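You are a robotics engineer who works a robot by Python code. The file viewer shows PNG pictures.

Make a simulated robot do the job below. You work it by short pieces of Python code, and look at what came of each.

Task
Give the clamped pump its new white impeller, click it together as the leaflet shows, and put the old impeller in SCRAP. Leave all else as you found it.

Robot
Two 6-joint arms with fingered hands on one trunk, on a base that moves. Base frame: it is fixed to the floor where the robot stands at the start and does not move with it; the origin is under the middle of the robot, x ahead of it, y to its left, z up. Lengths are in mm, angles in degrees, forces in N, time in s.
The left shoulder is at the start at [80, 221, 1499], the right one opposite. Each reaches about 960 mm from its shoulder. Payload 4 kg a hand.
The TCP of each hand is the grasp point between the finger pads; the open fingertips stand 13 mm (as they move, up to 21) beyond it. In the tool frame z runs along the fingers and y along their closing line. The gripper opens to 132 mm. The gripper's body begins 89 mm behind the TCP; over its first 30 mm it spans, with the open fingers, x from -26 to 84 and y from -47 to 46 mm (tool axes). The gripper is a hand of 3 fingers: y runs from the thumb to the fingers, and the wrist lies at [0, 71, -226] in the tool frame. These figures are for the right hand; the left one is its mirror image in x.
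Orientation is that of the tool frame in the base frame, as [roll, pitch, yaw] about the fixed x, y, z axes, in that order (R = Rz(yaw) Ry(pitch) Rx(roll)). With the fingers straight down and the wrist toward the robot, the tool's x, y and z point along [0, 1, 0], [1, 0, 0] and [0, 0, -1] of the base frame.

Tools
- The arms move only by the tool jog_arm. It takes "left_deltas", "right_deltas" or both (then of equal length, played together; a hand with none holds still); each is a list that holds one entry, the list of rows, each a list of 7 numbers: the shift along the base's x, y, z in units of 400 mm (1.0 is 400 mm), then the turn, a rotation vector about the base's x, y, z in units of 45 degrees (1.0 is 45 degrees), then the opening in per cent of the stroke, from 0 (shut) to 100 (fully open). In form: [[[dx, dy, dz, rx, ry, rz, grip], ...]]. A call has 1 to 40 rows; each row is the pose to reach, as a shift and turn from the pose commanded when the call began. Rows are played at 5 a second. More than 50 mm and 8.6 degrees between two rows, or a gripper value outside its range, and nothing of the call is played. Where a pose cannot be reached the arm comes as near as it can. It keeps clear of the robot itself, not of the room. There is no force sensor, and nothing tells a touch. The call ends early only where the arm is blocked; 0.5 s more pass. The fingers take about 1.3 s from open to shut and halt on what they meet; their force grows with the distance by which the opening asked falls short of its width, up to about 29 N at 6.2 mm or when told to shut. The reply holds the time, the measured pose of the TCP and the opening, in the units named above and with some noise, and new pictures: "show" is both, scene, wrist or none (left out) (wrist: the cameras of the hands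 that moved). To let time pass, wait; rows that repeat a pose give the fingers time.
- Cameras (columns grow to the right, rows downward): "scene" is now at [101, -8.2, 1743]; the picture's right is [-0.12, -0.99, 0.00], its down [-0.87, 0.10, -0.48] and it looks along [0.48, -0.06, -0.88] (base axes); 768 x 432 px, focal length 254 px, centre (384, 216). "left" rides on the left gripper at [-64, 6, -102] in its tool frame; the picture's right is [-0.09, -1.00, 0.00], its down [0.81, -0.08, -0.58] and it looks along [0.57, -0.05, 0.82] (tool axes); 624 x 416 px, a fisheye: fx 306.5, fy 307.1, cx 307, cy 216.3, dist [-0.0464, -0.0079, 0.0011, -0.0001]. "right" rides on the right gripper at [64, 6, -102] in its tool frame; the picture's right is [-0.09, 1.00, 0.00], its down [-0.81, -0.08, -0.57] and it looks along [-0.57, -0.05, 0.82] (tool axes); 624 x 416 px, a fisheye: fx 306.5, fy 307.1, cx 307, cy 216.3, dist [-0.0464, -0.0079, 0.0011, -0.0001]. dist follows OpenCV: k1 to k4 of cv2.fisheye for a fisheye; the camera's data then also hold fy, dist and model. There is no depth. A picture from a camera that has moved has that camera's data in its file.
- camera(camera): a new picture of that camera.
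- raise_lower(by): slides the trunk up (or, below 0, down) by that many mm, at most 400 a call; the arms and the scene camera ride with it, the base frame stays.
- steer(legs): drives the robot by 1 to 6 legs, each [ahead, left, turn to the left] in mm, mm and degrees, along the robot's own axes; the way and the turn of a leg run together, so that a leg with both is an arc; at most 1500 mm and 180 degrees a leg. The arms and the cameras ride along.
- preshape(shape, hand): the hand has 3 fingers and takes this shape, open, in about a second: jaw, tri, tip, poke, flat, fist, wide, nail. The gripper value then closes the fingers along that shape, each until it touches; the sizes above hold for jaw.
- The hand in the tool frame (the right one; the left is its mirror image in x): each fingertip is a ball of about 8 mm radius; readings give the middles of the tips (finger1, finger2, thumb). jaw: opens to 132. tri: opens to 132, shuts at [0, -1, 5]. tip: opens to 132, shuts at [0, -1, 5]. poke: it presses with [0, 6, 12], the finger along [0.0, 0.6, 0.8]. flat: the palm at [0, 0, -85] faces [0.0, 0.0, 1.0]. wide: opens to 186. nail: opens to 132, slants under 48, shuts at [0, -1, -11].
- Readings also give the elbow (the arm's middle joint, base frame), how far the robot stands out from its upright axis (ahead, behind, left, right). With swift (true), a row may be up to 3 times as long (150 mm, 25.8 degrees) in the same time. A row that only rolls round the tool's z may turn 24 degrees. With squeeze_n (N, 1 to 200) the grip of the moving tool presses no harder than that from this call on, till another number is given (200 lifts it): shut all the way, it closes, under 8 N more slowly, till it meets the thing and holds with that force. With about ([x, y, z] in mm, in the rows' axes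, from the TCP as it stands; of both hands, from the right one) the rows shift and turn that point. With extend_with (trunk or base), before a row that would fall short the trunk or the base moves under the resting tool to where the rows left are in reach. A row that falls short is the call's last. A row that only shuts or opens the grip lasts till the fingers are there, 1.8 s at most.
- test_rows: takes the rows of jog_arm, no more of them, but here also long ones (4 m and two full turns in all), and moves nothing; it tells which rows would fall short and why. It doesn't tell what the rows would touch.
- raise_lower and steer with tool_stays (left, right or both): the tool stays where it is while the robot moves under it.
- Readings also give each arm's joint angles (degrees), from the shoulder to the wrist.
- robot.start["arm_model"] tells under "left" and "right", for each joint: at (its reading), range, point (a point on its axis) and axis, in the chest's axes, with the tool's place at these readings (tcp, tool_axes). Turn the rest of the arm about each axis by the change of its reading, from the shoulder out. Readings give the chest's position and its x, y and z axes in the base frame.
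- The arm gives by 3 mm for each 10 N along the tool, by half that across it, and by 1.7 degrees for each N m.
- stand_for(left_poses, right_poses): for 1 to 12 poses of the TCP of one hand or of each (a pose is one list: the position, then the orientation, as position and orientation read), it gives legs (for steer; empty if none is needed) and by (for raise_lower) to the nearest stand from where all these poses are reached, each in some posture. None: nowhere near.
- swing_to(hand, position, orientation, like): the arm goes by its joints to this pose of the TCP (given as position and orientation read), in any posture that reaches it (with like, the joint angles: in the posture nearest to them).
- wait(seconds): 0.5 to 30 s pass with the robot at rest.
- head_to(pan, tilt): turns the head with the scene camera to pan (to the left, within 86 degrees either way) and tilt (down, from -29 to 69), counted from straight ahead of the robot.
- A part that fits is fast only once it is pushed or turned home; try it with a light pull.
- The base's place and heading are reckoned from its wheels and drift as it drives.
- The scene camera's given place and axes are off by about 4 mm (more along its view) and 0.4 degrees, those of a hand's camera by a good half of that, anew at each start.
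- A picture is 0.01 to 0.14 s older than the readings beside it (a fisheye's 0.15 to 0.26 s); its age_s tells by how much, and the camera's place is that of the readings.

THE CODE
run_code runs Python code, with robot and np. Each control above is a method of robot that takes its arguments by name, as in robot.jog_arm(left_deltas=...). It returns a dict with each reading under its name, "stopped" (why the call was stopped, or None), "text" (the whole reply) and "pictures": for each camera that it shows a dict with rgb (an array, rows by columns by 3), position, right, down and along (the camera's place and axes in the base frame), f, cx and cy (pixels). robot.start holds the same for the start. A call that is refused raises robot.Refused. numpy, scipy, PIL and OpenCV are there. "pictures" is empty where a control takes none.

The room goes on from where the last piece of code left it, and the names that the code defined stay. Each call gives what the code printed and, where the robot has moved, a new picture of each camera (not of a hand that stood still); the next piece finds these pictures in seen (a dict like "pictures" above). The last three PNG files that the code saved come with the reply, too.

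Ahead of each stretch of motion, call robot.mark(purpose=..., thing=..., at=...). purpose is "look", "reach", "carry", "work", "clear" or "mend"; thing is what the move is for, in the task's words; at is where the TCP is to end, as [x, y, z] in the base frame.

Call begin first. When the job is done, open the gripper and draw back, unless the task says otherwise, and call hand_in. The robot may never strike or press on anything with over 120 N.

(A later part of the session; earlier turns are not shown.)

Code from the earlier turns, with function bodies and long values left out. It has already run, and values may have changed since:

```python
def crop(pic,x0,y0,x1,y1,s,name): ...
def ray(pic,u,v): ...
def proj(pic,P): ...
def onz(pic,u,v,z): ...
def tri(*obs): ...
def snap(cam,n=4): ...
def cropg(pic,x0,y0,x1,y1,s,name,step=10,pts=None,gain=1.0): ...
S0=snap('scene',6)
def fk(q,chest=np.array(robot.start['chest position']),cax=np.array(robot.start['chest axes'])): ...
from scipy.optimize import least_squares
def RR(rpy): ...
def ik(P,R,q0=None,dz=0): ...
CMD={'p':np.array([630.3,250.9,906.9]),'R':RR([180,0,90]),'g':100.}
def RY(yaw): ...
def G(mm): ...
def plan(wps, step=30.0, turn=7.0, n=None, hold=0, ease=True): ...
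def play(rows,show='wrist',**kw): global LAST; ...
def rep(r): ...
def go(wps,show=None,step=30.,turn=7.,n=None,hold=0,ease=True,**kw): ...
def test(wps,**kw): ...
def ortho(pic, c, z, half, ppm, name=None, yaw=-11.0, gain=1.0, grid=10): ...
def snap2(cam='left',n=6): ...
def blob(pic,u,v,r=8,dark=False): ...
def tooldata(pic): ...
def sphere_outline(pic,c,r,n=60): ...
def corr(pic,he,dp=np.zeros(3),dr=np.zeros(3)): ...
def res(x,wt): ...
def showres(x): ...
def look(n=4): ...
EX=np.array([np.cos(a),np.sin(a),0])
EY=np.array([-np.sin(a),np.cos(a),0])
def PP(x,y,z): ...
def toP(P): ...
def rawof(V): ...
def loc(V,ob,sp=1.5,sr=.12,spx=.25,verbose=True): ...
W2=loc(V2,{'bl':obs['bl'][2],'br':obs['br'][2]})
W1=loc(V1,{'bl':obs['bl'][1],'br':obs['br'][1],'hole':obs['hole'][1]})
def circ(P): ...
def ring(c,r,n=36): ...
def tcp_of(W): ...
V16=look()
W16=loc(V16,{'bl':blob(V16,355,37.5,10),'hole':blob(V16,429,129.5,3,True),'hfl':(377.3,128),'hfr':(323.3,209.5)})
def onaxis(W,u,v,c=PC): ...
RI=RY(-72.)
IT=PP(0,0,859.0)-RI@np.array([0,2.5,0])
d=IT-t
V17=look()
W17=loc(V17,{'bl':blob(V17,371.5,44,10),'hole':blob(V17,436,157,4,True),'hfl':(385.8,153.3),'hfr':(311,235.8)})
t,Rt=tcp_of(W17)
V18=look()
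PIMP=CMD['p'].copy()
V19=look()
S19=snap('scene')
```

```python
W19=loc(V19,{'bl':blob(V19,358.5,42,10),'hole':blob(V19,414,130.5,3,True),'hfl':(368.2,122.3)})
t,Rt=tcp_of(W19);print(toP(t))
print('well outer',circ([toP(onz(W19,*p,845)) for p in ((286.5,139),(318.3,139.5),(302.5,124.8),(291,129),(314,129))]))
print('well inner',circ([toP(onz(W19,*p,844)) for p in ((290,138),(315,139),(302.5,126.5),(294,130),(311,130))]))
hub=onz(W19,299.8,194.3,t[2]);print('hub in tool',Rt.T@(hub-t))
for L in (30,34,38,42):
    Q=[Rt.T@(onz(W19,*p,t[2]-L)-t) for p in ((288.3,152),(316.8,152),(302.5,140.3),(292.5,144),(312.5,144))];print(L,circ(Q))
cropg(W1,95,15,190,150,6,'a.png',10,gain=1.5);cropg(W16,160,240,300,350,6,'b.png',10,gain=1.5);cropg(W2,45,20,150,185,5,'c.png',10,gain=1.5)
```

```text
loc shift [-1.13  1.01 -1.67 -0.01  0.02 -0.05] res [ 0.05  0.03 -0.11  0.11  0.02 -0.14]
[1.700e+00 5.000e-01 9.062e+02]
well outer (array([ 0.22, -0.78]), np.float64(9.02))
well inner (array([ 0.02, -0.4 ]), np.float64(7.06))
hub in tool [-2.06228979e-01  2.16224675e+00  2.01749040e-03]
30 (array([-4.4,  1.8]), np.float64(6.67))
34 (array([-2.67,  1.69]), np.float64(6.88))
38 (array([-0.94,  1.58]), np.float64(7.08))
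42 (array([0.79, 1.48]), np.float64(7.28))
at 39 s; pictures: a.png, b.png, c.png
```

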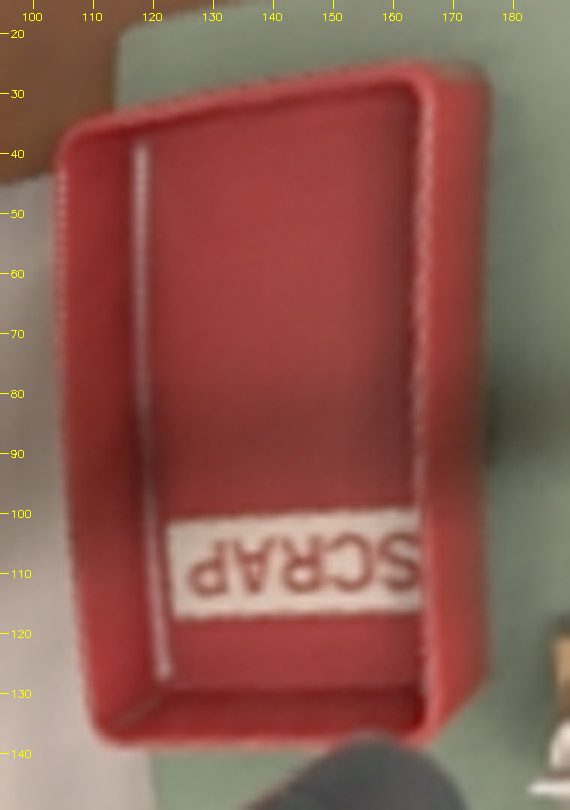

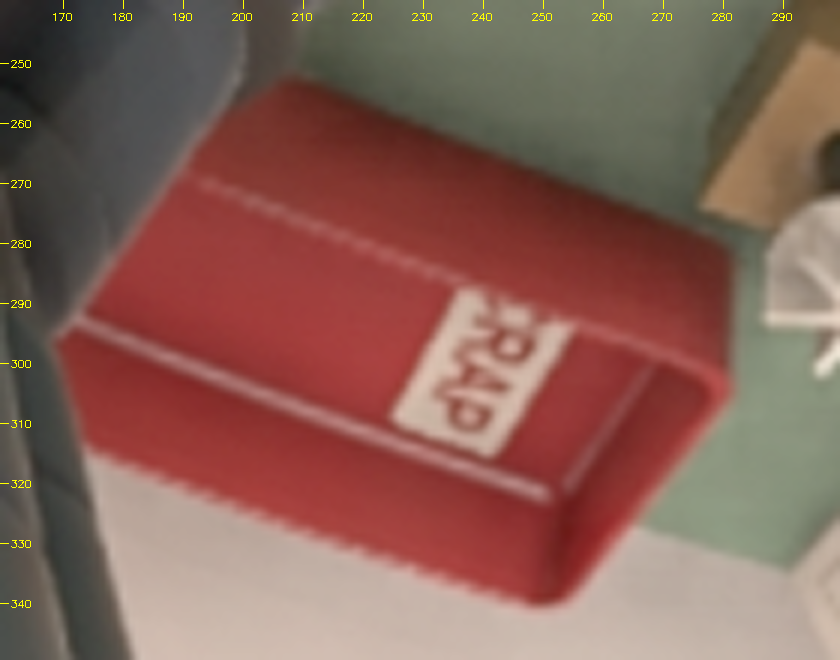

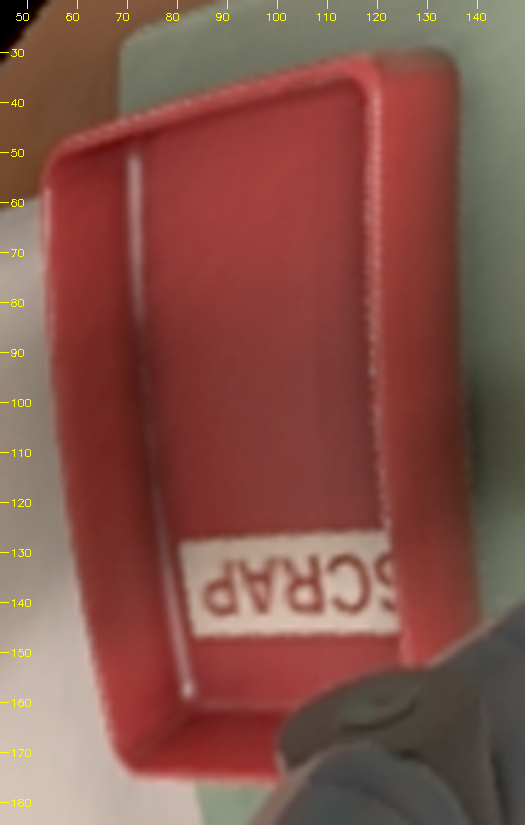

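```python
for n,o in dict(far_left=((W1,166,137),(W16,280.5,303.5)),far_right=((W1,111,137.5),(W16,251,339.5),(W2,69.5,174)),near_left=((W1,165,26.5),(W2,119,32)),near_right=((W1,105,36.5),(W2,54.5,49.5)),floor_fr=((W1,122,129),(W16,252,322.5),(W2,82.5,161))).items():
    P,e=tri(*o);print(n,toP(P),e)
print('post face',[toP(onz(S0,388,290,0)),toP(onz(S19,391,289,0))])
# post's edge from the hand camera (vertical edge), W1 and W2
for Wv,pp in ((W1,((60,63),(104,46))),(W2,((25,72),(53,60)))):
    for p in pp:
        o,d=ray(Wv,*p);o=toP(o);dd=np.array([d@EX,d@EY,d[2]]);print((o+dd*(-269-o[1])/dd[1]).round())
for yw in (-72,-85,-95,-102):
    q,c=ik(PP(-12,-183,826),RY(yw),q0=[-30,20,0,80,-20,-60,-140],dz=-90);print(yw,q,[toP(p-[0,0,90]) for p in fk(q)[2][4:]])
```

```text
far_left [  52.  -151.4  809.8] [0.1, 0.1]
far_right [  52.6 -231.8  808.1] [0.2, 1.4, 1.2]
near_left [ -73.4 -152.3  806.5] [0.4, 0.4]
near_right [ -74.3 -232.7  807.6] [0.4, 0.4]
floor_fr [  49.  -226.4  788.2] [0.4, 0.8, 0.5]
post face [array([ -97.1, -268.8,    0. ]), array([-109.3, -288. ,    0. ])]
[ -57. -269.  853.]
[ -62. -269.  761.]
[ -64. -269.  822.]
[ -64. -269.  776.]
-72 [ -30.8   19.2    0.    74.5  -31.4  -68.1 -126. ] [array([-293. , -143.8, 1036.5]), array([ -73.3, -218.5, 1051.6]), array([ -34.3, -196. ,  997.8])]
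-85 [ -29.4   17.4    0.    77.1  -24.3  -62.1 -140.4] [array([-300.9, -134.5, 1033.2]), array([ -79.6, -203.6, 1051.5]), array([ -36.6, -190.4,  997.8])]
-95 [ -28.1   16.4    0.    78.5  -17.2  -58.5 -152.7] [array([-304.8, -127.2, 1031.5]), array([ -82.2, -191.2, 1051.4]), array([ -37.6, -185.8,  997.6])]
-102 [ -27.2   15.9    0.    79.2  -11.6  -56.7 -161.8] [array([-306.6, -122.5, 1030.6]), array([ -83. , -183.1, 1051.4]), array([ -38.1, -183.2,  997.6])]
at 39 s; pictures: none, as the robot has not moved
```

```python
O3=tcp_of(W19)[0]-CMD['p'];print(O3)
O3=np.array([-3,1,0.5])
BT=PP(-12,-185,824)
W=[(PP(-6,-100,900)-O3,RY(-86),None),(PP(-12,-180,868)-O3,RY(-97),None),(BT-O3+[0,0,12],None,None),(BT-O3,None,None)]
test(W,step=25)
robot.mark(purpose='carry',thing='old impeller, into SCRAP',at=BT.round(1).tolist())
go(W,step=25)
V20=look()
cropg(V20,170,60,470,340,4,'a.png',10,gain=1.3)
```

```text
[-4.07881975  0.95850082  0.12707309]
12 every row is in reach
left fingertips at the last pose, as now bent (base frame): [[563.0, -2.0, 820.0], [561.0, -26.0, 820.0], [595.0, -19.0, 822.0]]
t 42.3 stopped None | cmd [581.7 -16.9 823.5] pos [577.7, -16.6, 825.6] ori [179.8, 0.0, -96.8] gap 19.6 
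  tips [[-12.3, 17.1, 5.0], [11.9, 16.1, 4.7], [0.8, -16.8, 2.5]] q [-28.2, 16.0, 0.0, 79.3, -15.9, -58.4, -154.8] chest [2.4, -1.6, 1408.4]
at 42 s; pictures: scene, left, a.png
```

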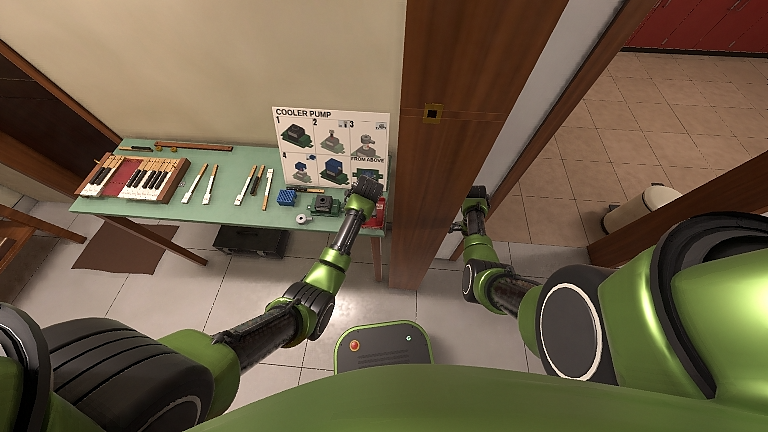

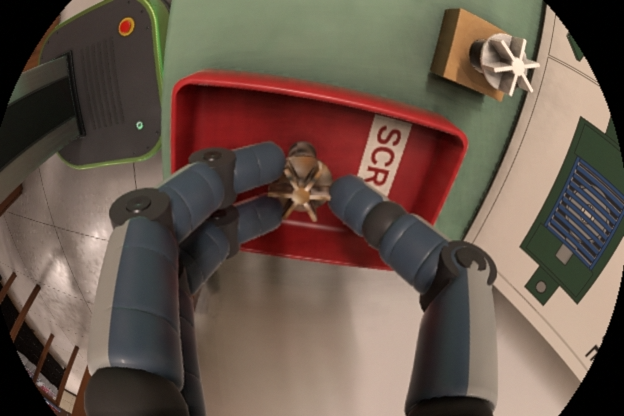

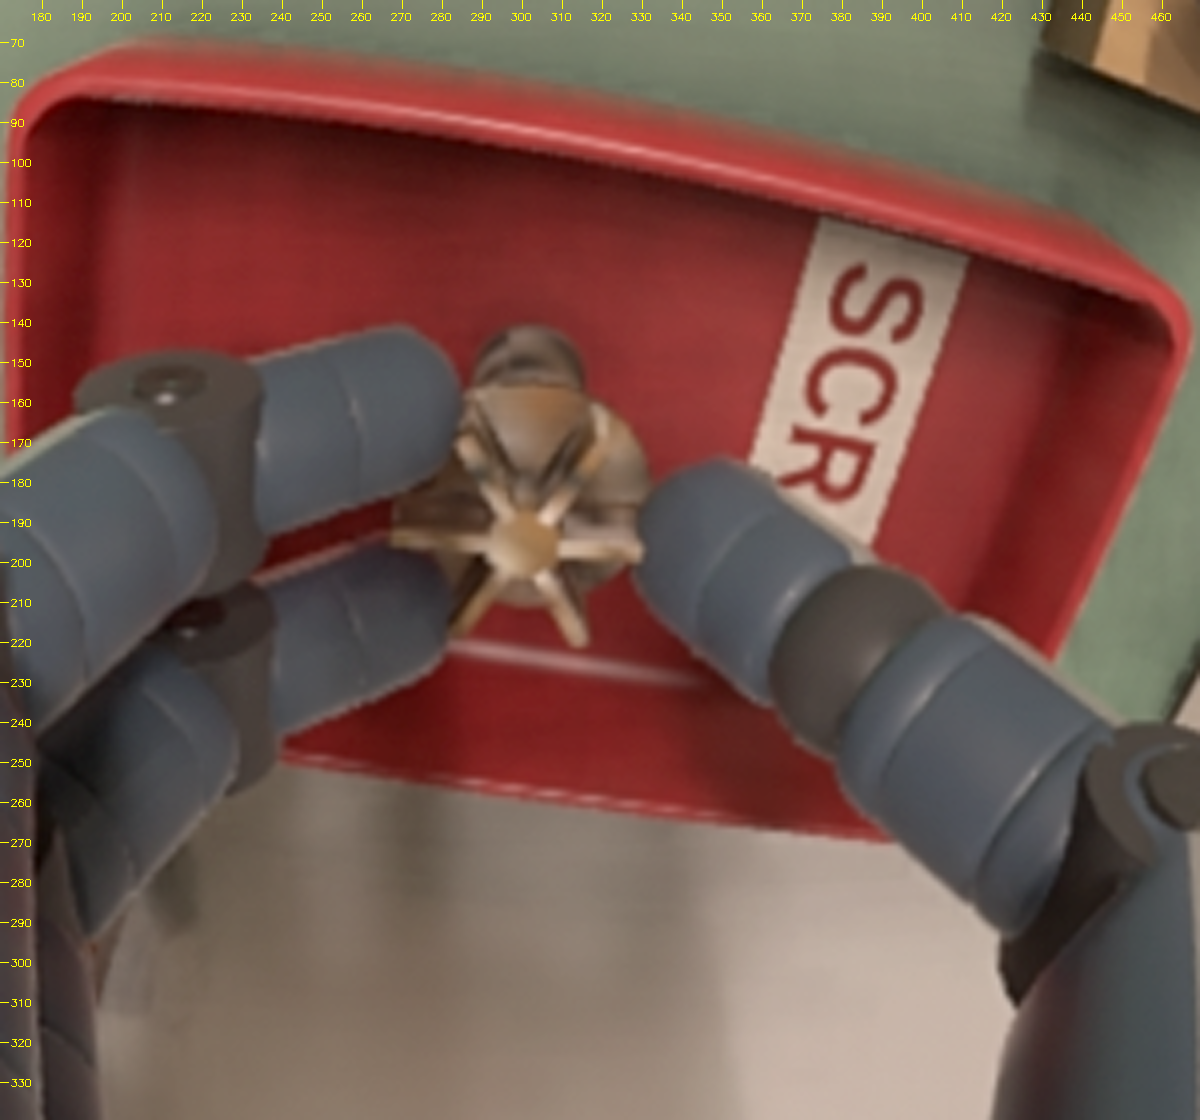

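```python
robot.mark(purpose='clear',thing='old impeller',at=(BT+[0,0,28]).round(1).tolist())
play([[0,0,0,0,0,0,G(42)]],None)
V21=look()
O3=np.array([-3.7,1,1])
NC=PP(54.7,-110.2,826.5)
NT=NC-RI@np.array([0,2.2,0])+[0,0,0.2]
robot.mark(purpose='reach',thing='new white impeller',at=NT.round(1).tolist())
go([(CMD['p']+[0,0,24],None,None),(PP(20,-150,858)-O3,RY(-88),None),(NT+[0,0,24]-O3,RI,None)],step=22)
robot.wait(seconds=0.5);V22=look()
cropg(V21,170,60,470,340,2.5,'b.png',10,gain=1.3)
cropg(V22,235,80,375,220,7,'a.png',10,gain=1.0)
```

```text
t 43.5 stopped None | cmd [581.7 -16.9 823.5] pos [577.4, -16.3, 824.8] ori [179.8, 0.0, -96.8] gap 43.2 
  tips [[-11.5, 29.0, 5.2], [12.1, 28.9, 5.3], [-0.1, -31.5, 4.3]] q [-28.2, 15.9, 0.0, 79.3, -15.9, -58.3, -154.7] chest [2.8, -1.6, 1408.3]
t 45.5 stopped None | cmd [665.4  43.  849.7] pos [661.5, 43.8, 850.7] ori [-180.0, 0.0, -71.8] gap 43.4 
  tips [[-11.5, 29.0, 5.2], [12.1, 28.9, 5.3], [-0.1, -31.5, 4.3]] q [-21.2, 27.0, 0.0, 67.0, -27.1, -63.5, -135.1] chest [3.7, -0.3, 1408.4]
at 46 s; pictures: scene, left, b.png, a.png
```

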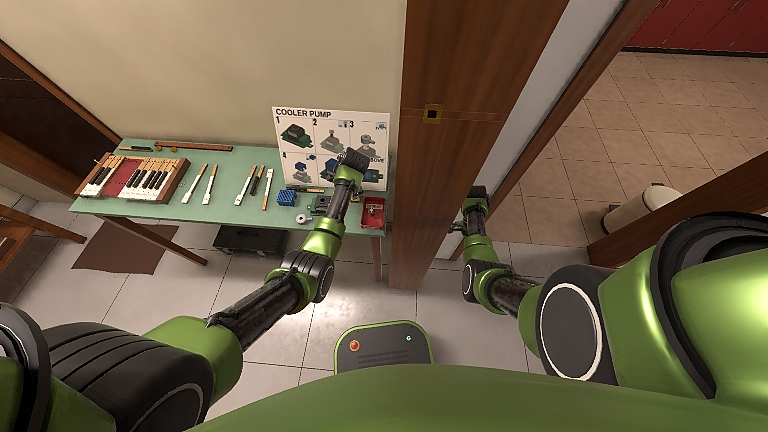

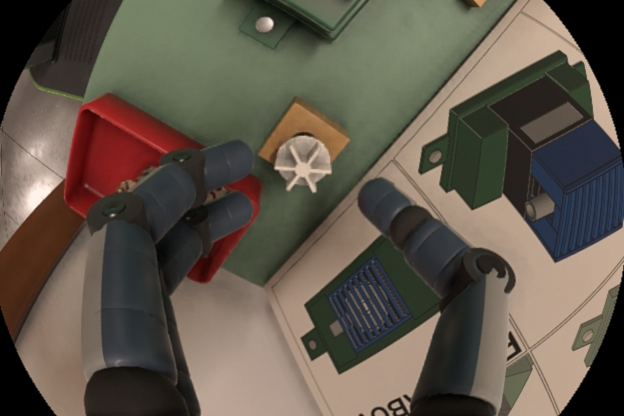

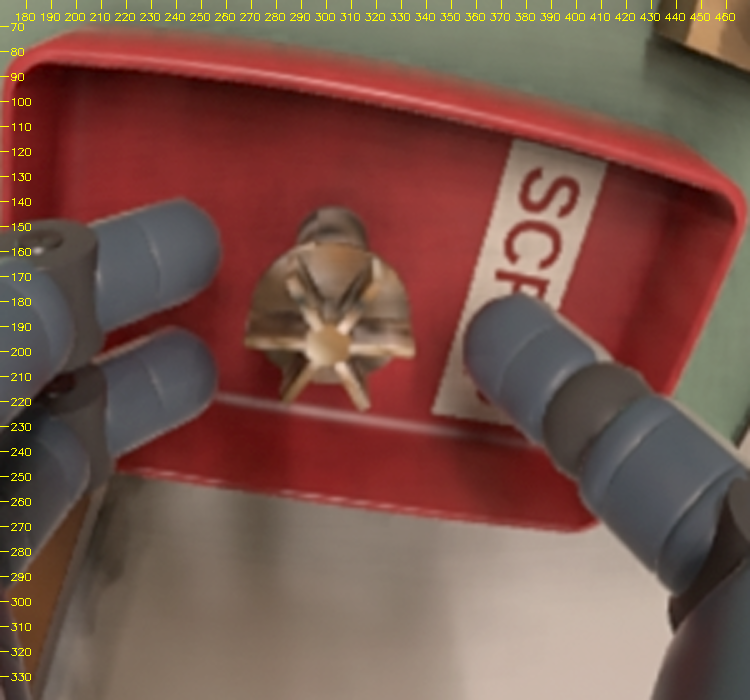

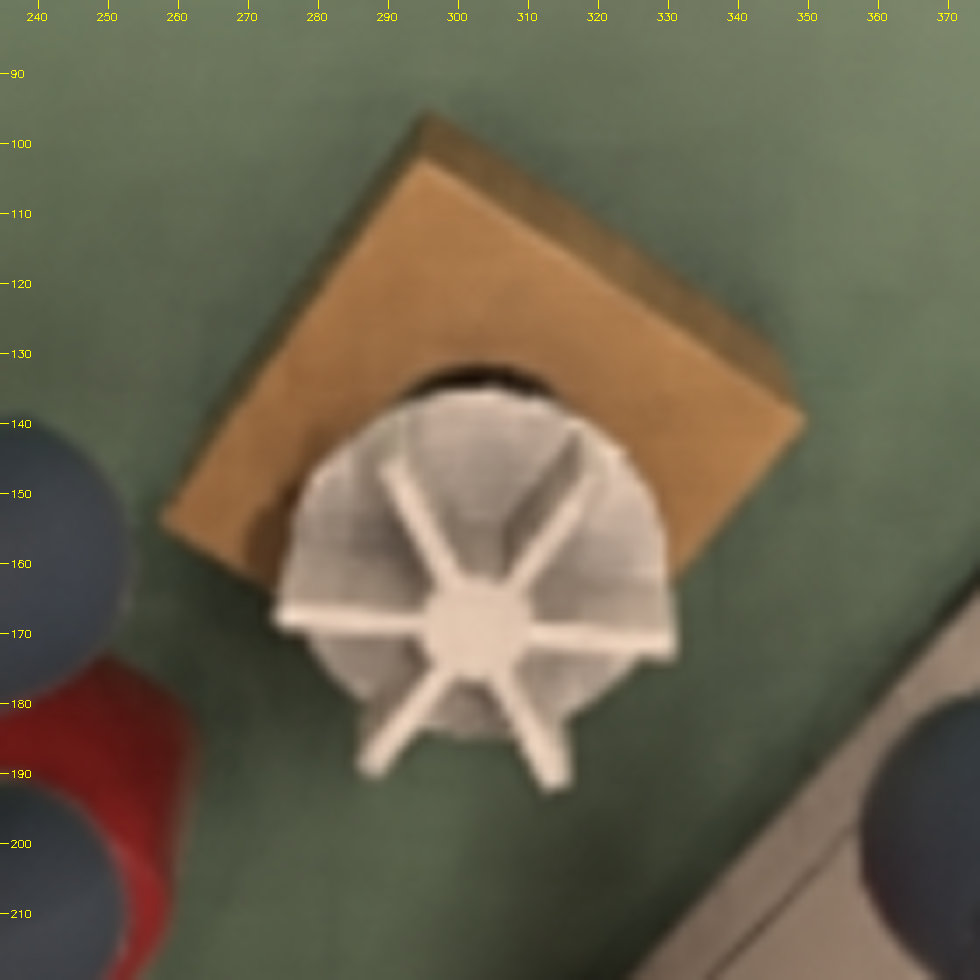

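```python
def fit_star(V,tips,hub,R=13.35):
    t,Rt=tcp_of(V)
    def f(x):
        ang=np.radians(x[3]+np.array([k for k,_ in tips])*60.)
        P=x[:3]+R*np.c_[np.cos(ang),np.sin(ang),0*ang]
        return np.r_[(proj(V,t+P@Rt.T)-np.array([p for _,p in tips])).ravel(),2*(proj(V,t+Rt@x[:3])[0]-hub)]
    s=least_squares(f,[0,2,10,90.]);return s.x.round(2),np.abs(s.fun).max().round(2)
print('old at grasp',fit_star(V17,[(0,(266,190.7)),(3,(333,195.3)),(-1,(281.7,215.5)),(-2,(313,217.8)),(1,(284.7,165.5))],(299.5,192.3)))
print('old above',fit_star(V16,[(0,(277.5,169.3)),(3,(334.2,167.3)),(-1,(292.5,190)),(-2,(321.5,189)),(1,(290,145.5))],(305.5,167.3)))
x,e=fit_star(V22,[(0,(274,167.7)),(3,(331.3,171.3)),(-1,(287,190.2)),(-2,(314.2,192.3)),(1,(290,145.5)),(2,(319.5,147.5))],(302.6,169.3));print(x,e)
t,Rt=tcp_of(V22);print(toP(t+Rt@x[:3]))
print(toP(tri((W1,195.2,145.7),(W16,303.2,292.3),(V22,302.6,169.3))[0]))
```

```text
old at grasp (array([ 0.94,  2.23,  3.18, 89.73]), np.float64(0.66))
old above (array([ 1.03, -0.2 , 26.38, 82.22]), np.float64(0.89))
[ 1.75  1.16 25.72 89.39] 0.42
[  57.4 -111.3  826. ]
[  56.2 -111.4  824.7]
at 46 s; pictures: none, as the robot has not moved
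```

```python
d=Rt@np.array([0.6,-1.1,24.0]);print(d)
robot.mark(purpose='reach',thing='new white impeller',at=(t+d).round(1).tolist())
go([(CMD['p']+d*[1,1,.45],None,G(39)),(CMD['p']+d,None,G(36))],step=9)
robot.wait(seconds=0.5);V23=look()
cropg(V23,215,110,400,260,6.5,'a.png',10,gain=1.0)
```

```text
[  1.31355838  -0.26464105 -23.99521737]
t 47.2 stopped None | cmd [666.7  42.7 825.7] pos [662.3, 43.0, 827.4] ori [-180.0, 0.0, -71.9] gap 35.3 
  tips [[-12.4, 26.0, 5.7], [11.9, 25.8, 6.1], [0.1, -27.1, 4.1]] q [-21.3, 27.8, 0.0, 61.8, -28.2, -59.6, -132.8] chest [3.4, -0.4, 1408.4]
at 48 s; pictures: scene, left, a.png
```

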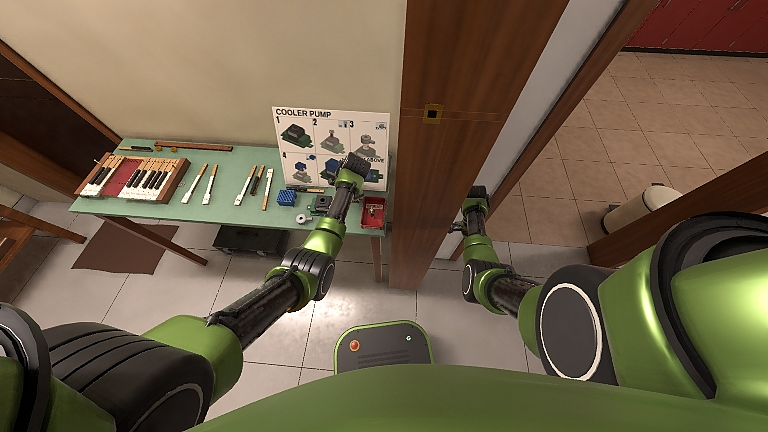

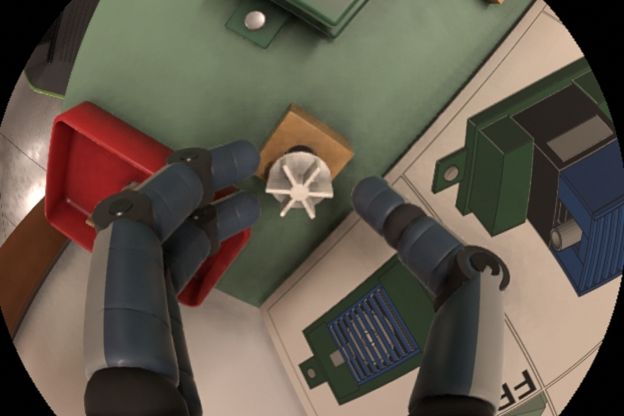

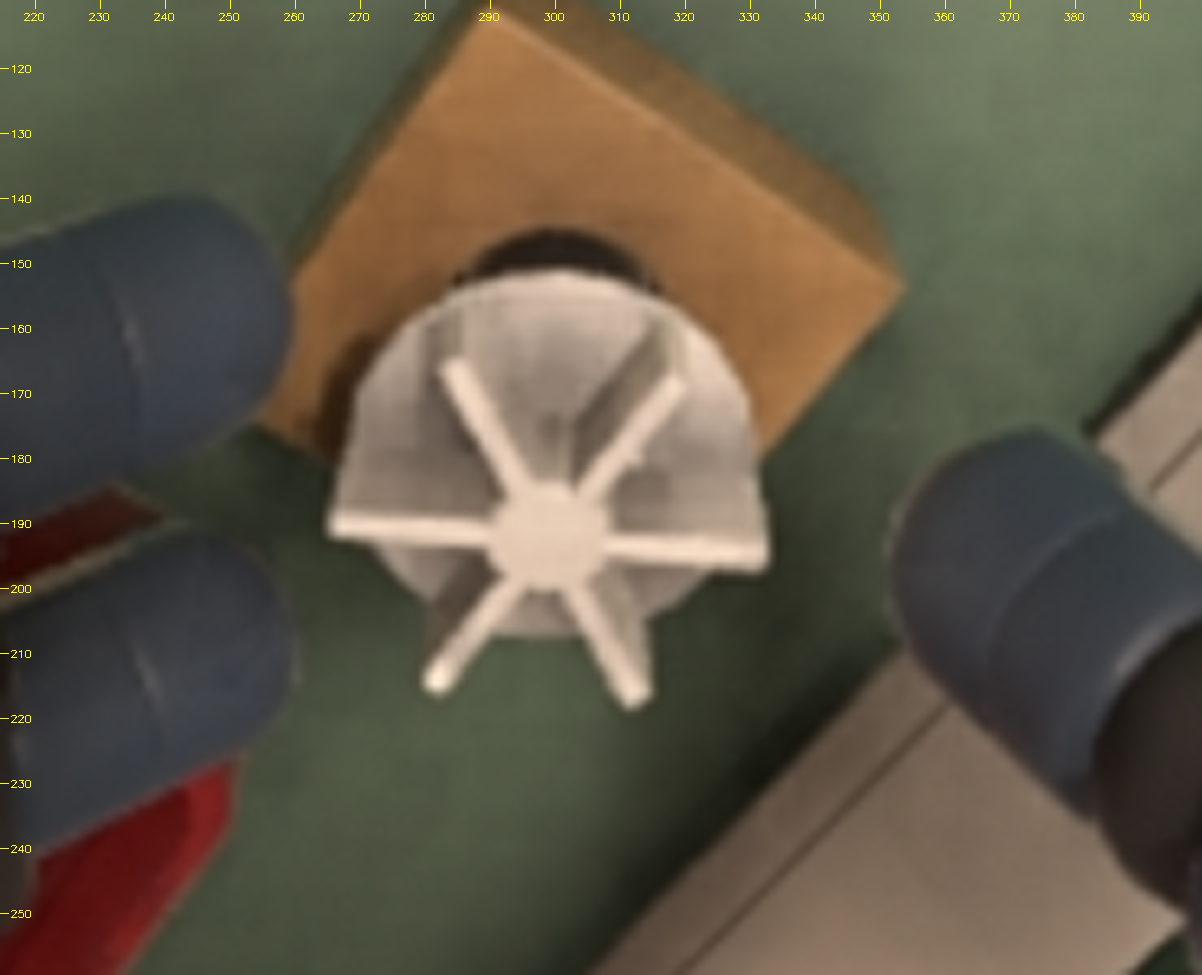

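```python
play([[0,0,0,0,0,0,G(8)]],None,squeeze_n=14)
V24=look()
cropg(V24,215,110,400,260,6.5,'a.png',10,gain=1.0)
```

```text
t 48.9 stopped None | cmd [666.7  42.7 825.7] pos [662.4, 43.0, 827.6] ori [-180.0, 0.0, -71.9] gap 18.9 
  tips [[-11.9, 16.6, 5.4], [12.4, 16.1, 5.3], [0.1, -17.2, 3.5]] q [-21.3, 27.8, 0.0, 61.9, -28.2, -59.6, -132.8] chest [3.4, -0.4, 1408.4]
at 49 s; pictures: scene, left, a.png
```

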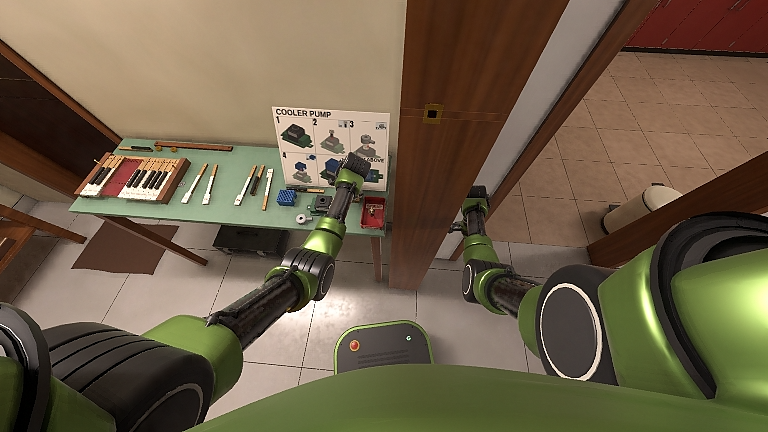

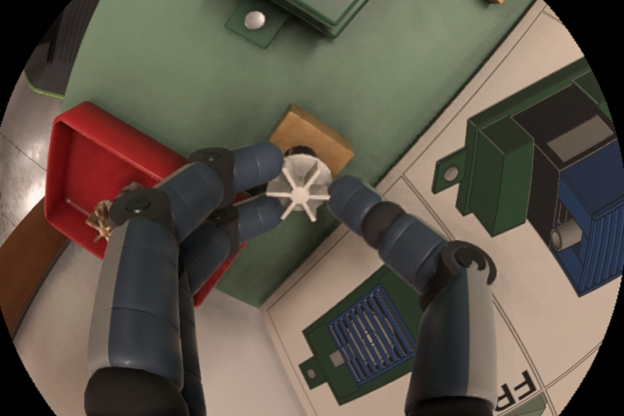

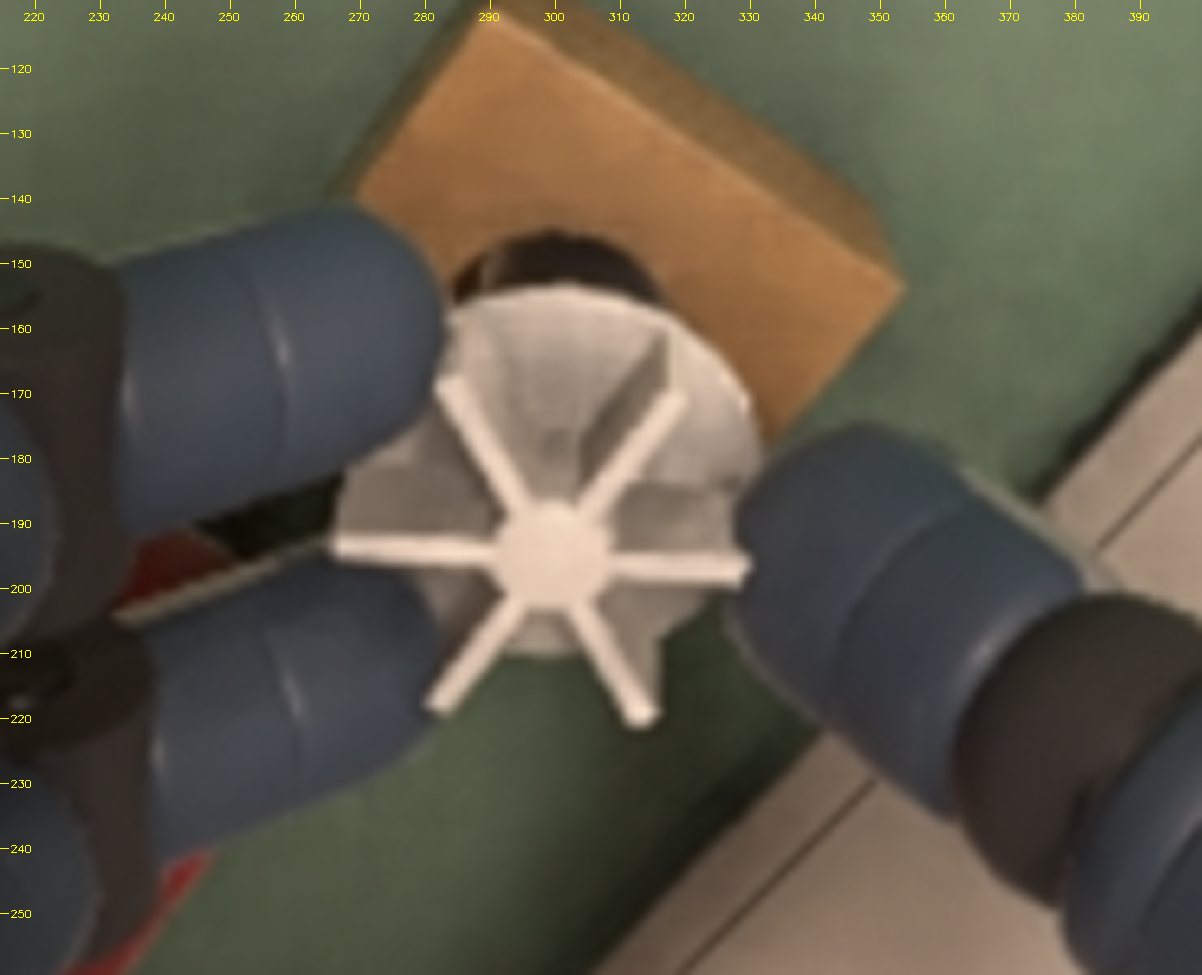

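```python
robot.mark(purpose='carry',thing='new white impeller, into the well',at=IT.round(1).tolist())
p=CMD['p'].copy()
go([(p+[0,0,8],None,None),(p+[0,0,26],None,None)],step=9,ease=False)
go([(p+[-3,12,58],None,None),(PIMP+[8,-40,46],None,None),(PIMP+[0,0,34],None,None)],step=24)
robot.wait(seconds=0.5);V25=look()
cropg(V25,215,90,400,260,6.5,'a.png',10,gain=1.8)
```

```text
t 50.0 stopped None | cmd [666.7  42.7 851.7] pos [662.7, 44.5, 854.1] ori [-179.9, 0.0, -71.9] gap 19.3 
  tips [[-11.9, 16.6, 5.4], [12.4, 16.1, 5.3], [0.1, -17.2, 3.5]] q [-21.2, 27.2, 0.0, 67.1, -27.0, -63.6, -135.4] chest [3.4, -0.4, 1408.4]
t 52.1 stopped None | cmd [634.9 161.7 892.1] pos [630.3, 161.4, 892.3] ori [-179.9, -0.1, -72.1] gap 19.3 
  tips [[-11.9, 16.6, 5.4], [12.4, 16.1, 5.3], [0.1, -17.2, 3.5]] q [-9.6, 17.3, 0.0, 89.0, -18.4, -70.3, -151.8] chest [3.7, -0.0, 1408.6]
at 53 s; pictures: scene, left, a.png
```

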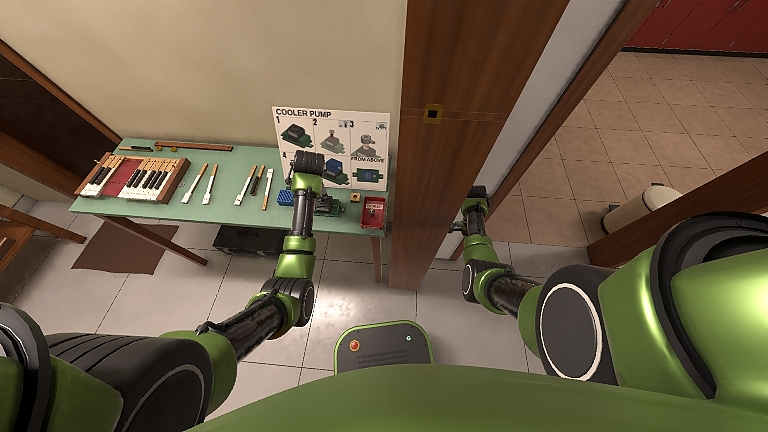

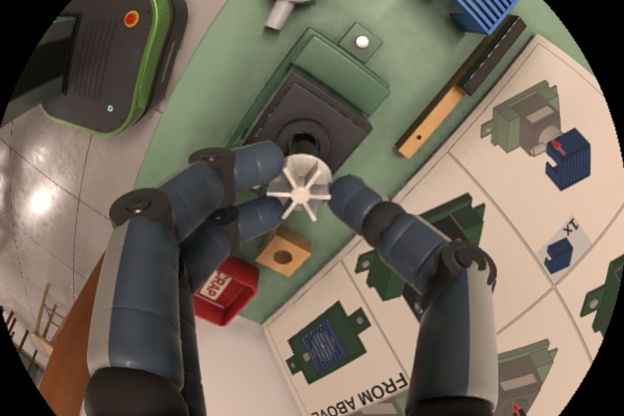

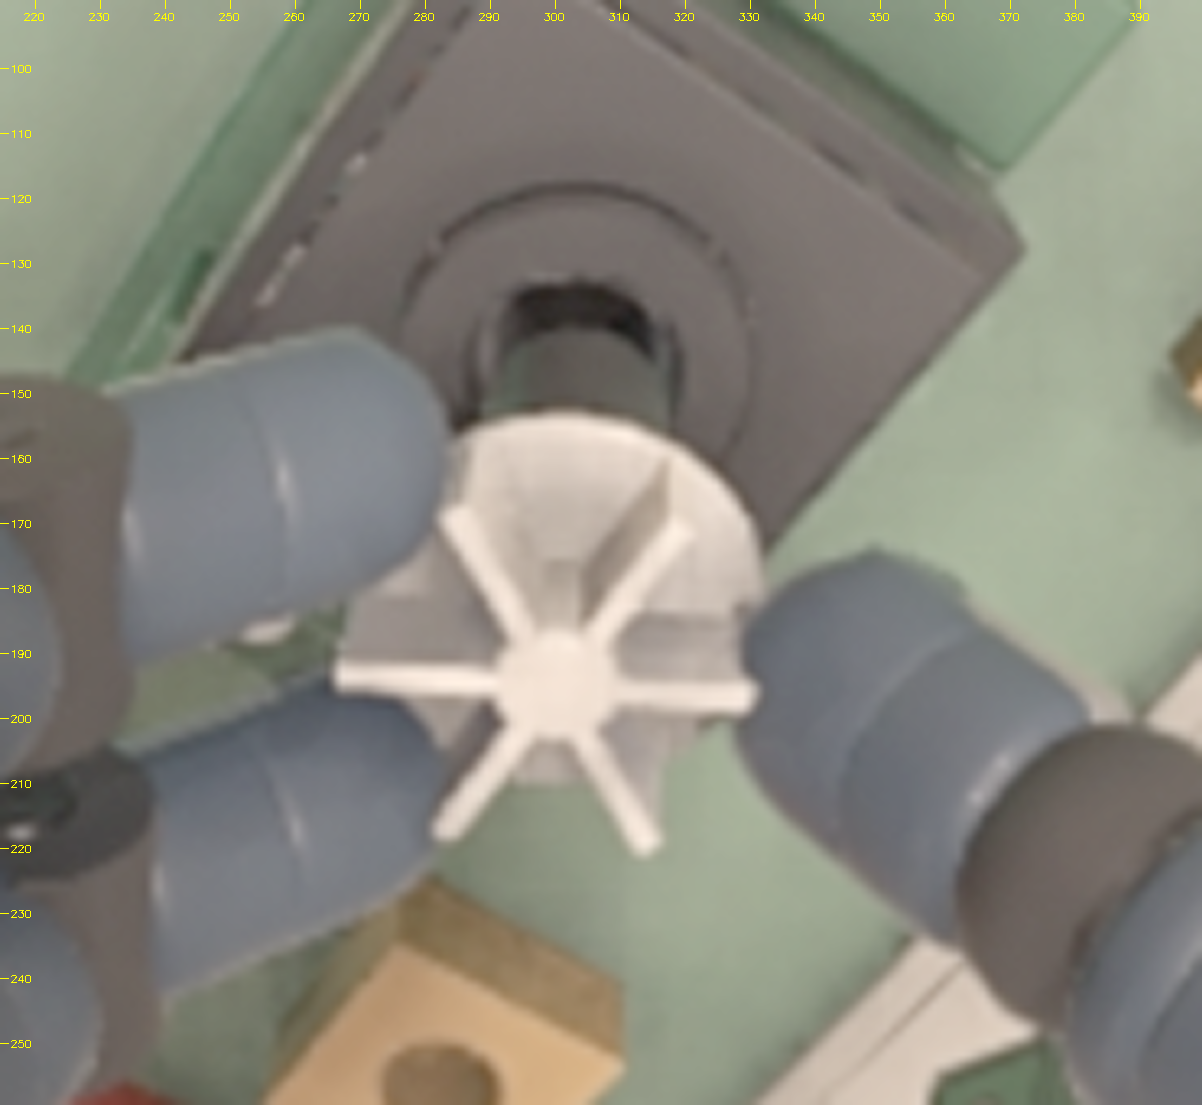

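```python
W25=loc(V25,{'bl':blob(V25,362,41.5,10),'hole':blob(V25,419,137,3,True),'hfl':(372.6,127.7)})
t,Rt=tcp_of(W25);print(toP(t))
print('well outer',circ([toP(onz(W25,*p,845)) for p in ((286.7,146),(320,146),(303.3,131))]))
print('boss',circ([toP(onz(W25,*p,843.5)) for p in ((276.5,143),(330.7,143),(303,117.8),(284,125.5),(322,125))]))
print('boss in W19',circ([toP(onz(W19,*p,843.5)) for p in ((276.7,137),(328.7,137),(302.5,112.8),(284,120.5),(321,120))]))
print('hub',toP(onz(W25,300.3,194.7,t[2])))
print('foot',circ([toP(onz(W25,*p,t[2]-39.5)) for p in ((289.3,152),(317.6,152),(303.3,139.8),(293.5,143.5),(313.3,143.5))]))
cropg(V25,270,110,340,170,14,'a.png',5,gain=2.2,pts=proj(W25,np.vstack([ring(PP(0,0,845),9),ring(PP(0,0,t[2]-39.5),7.15)])))
```

```text
loc shift [-0.58  1.1  -0.79  0.03  0.05 -0.04] res [ 0.07 -0.07 -0.17  0.01  0.06  0.02]
[ 1.60e+00 -2.00e-01  8.94e+02]
well outer (array([ 0.56, -0.45]), np.float64(8.76))
boss (array([-0.07,  0.5 ]), np.float64(14.35))
boss in W19 (array([-0.01, -0.1 ]), np.float64(14.78))
hub [-1.00e-01 -1.20e+00  8.94e+02]
foot (array([ 0.45, -0.09]), np.float64(7.06))
at 53 s; pictures: a.png
```

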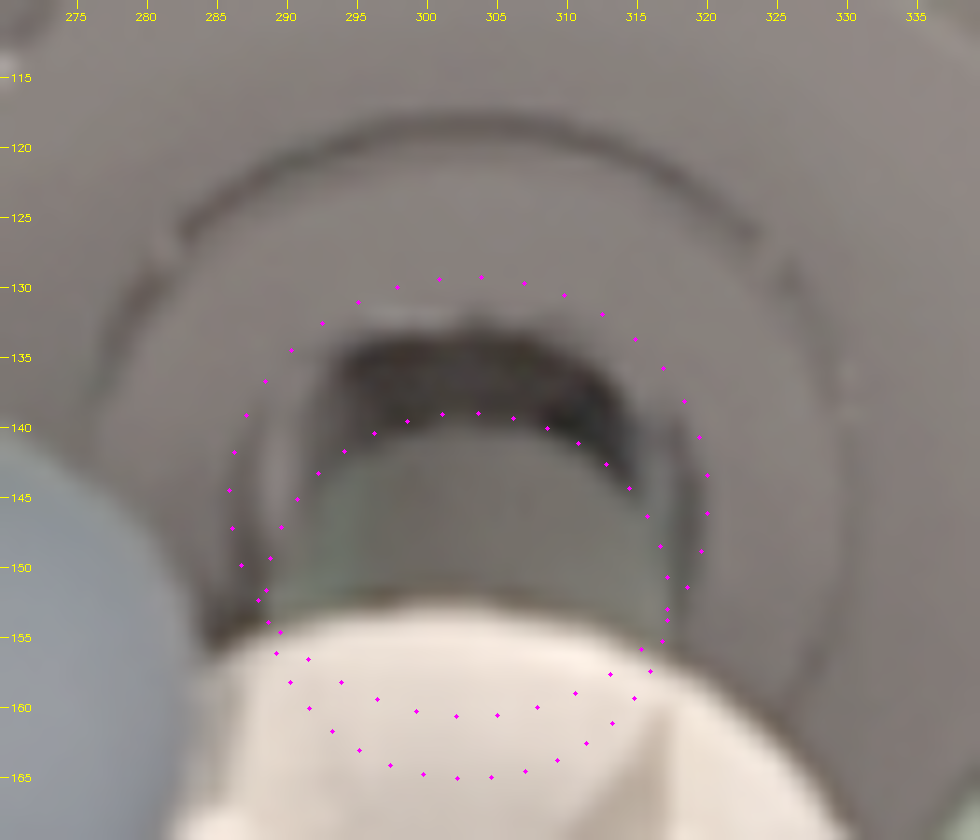

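```python
robot.mark(purpose='work',thing='new white impeller, into the well',at=IT.round(1).tolist())
c=PIMP+0.4*EY
go([(c+[0,0,20],None,None),(c+[0,0,3],None,None)],step=5)
robot.wait(seconds=0.5);V26=look()
cropg(V26,215,110,400,260,6.5,'a.png',10,gain=1.3)
```

```text
t 54.6 stopped None | cmd [635.  162.1 861.1] pos [630.4, 161.5, 863.7] ori [-179.9, 0.0, -72.0] gap 19.1 
  tips [[-11.9, 16.6, 5.4], [12.1, 14.7, 4.6], [0.1, -17.2, 3.5]] q [-9.5, 16.6, 0.0, 84.6, -19.1, -65.5, -150.1] chest [3.8, -0.1, 1408.6]
at 55 s; pictures: scene, left, a.png
```

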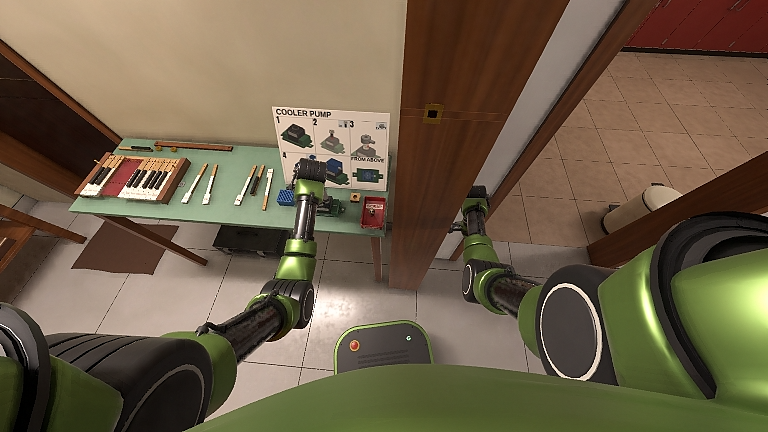

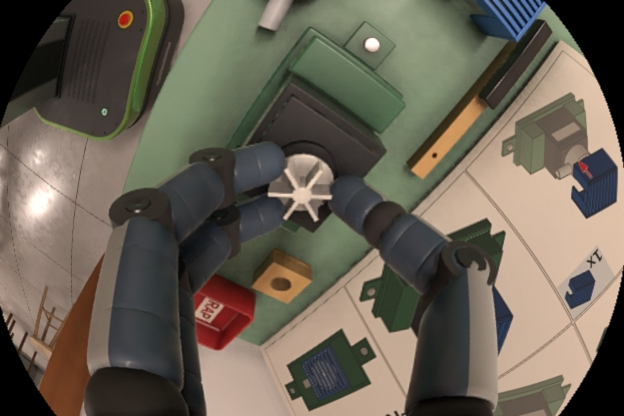

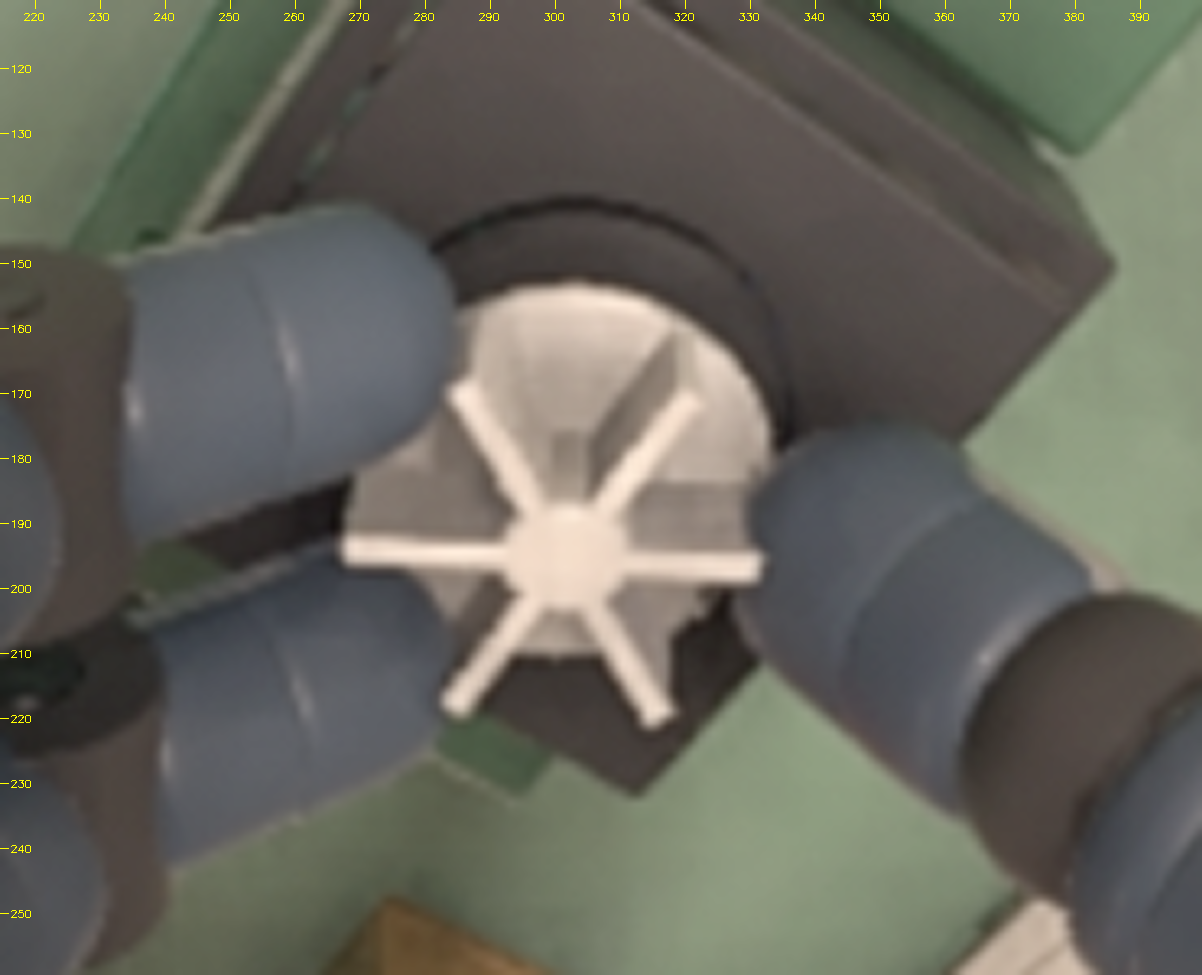

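```python
W26=loc(V26,{'bl':blob(V26,372,44,10),'hole':blob(V26,434,155,4,True),'hfl':(386.3,150.3),'hfr':(312.3,232.2)})
print(toP(tcp_of(W26)[0]),onaxis(W26,301.7,194.8))
robot.mark(purpose='work',thing='new white impeller, press home',at=(IT-[0,0,3]).round(1).tolist())
go([(c+[0,0,-4.5],None,None)],step=2.5)
r=robot.wait(seconds=0.5);rep(r);V27=look()
cropg(V27,215,110,400,260,6.5,'a.png',10,gain=1.3)
```

```text
loc shift [ 1.24 -0.24 -2.71  0.08  0.06  0.1 ] res [-0.02 -0.4  -0.15  0.18 -0.29  0.25  0.47 -0.13]
[  1.8  -0.  861.7] [1.000e-01 0.000e+00 8.632e+02]
t 56.3 stopped None | cmd [635.  162.1 853.6] pos [630.6, 160.0, 856.8] ori [180.0, 0.0, -72.1] gap 19.5 
  tips [[-11.9, 16.6, 5.4], [11.5, 16.4, 5.1], [0.1, -17.2, 3.5]] q [-9.5, 16.8, 0.0, 83.4, -19.1, -64.6, -149.8] chest [2.9, -1.1, 1409.0]
t 56.8 stopped None | cmd [635.  162.1 853.6] pos [630.5, 160.0, 856.7] ori [-179.9, -0.1, -72.0] gap 19.5 
  tips [[-11.9, 16.6, 5.4], [11.5, 16.4, 5.1], [0.1, -17.2, 3.5]] q [-9.5, 16.7, 0.0, 83.4, -19.1, -64.6, -149.8] chest [2.9, -1.0, 1408.9]
at 57 s; pictures: scene, left, a.png
```

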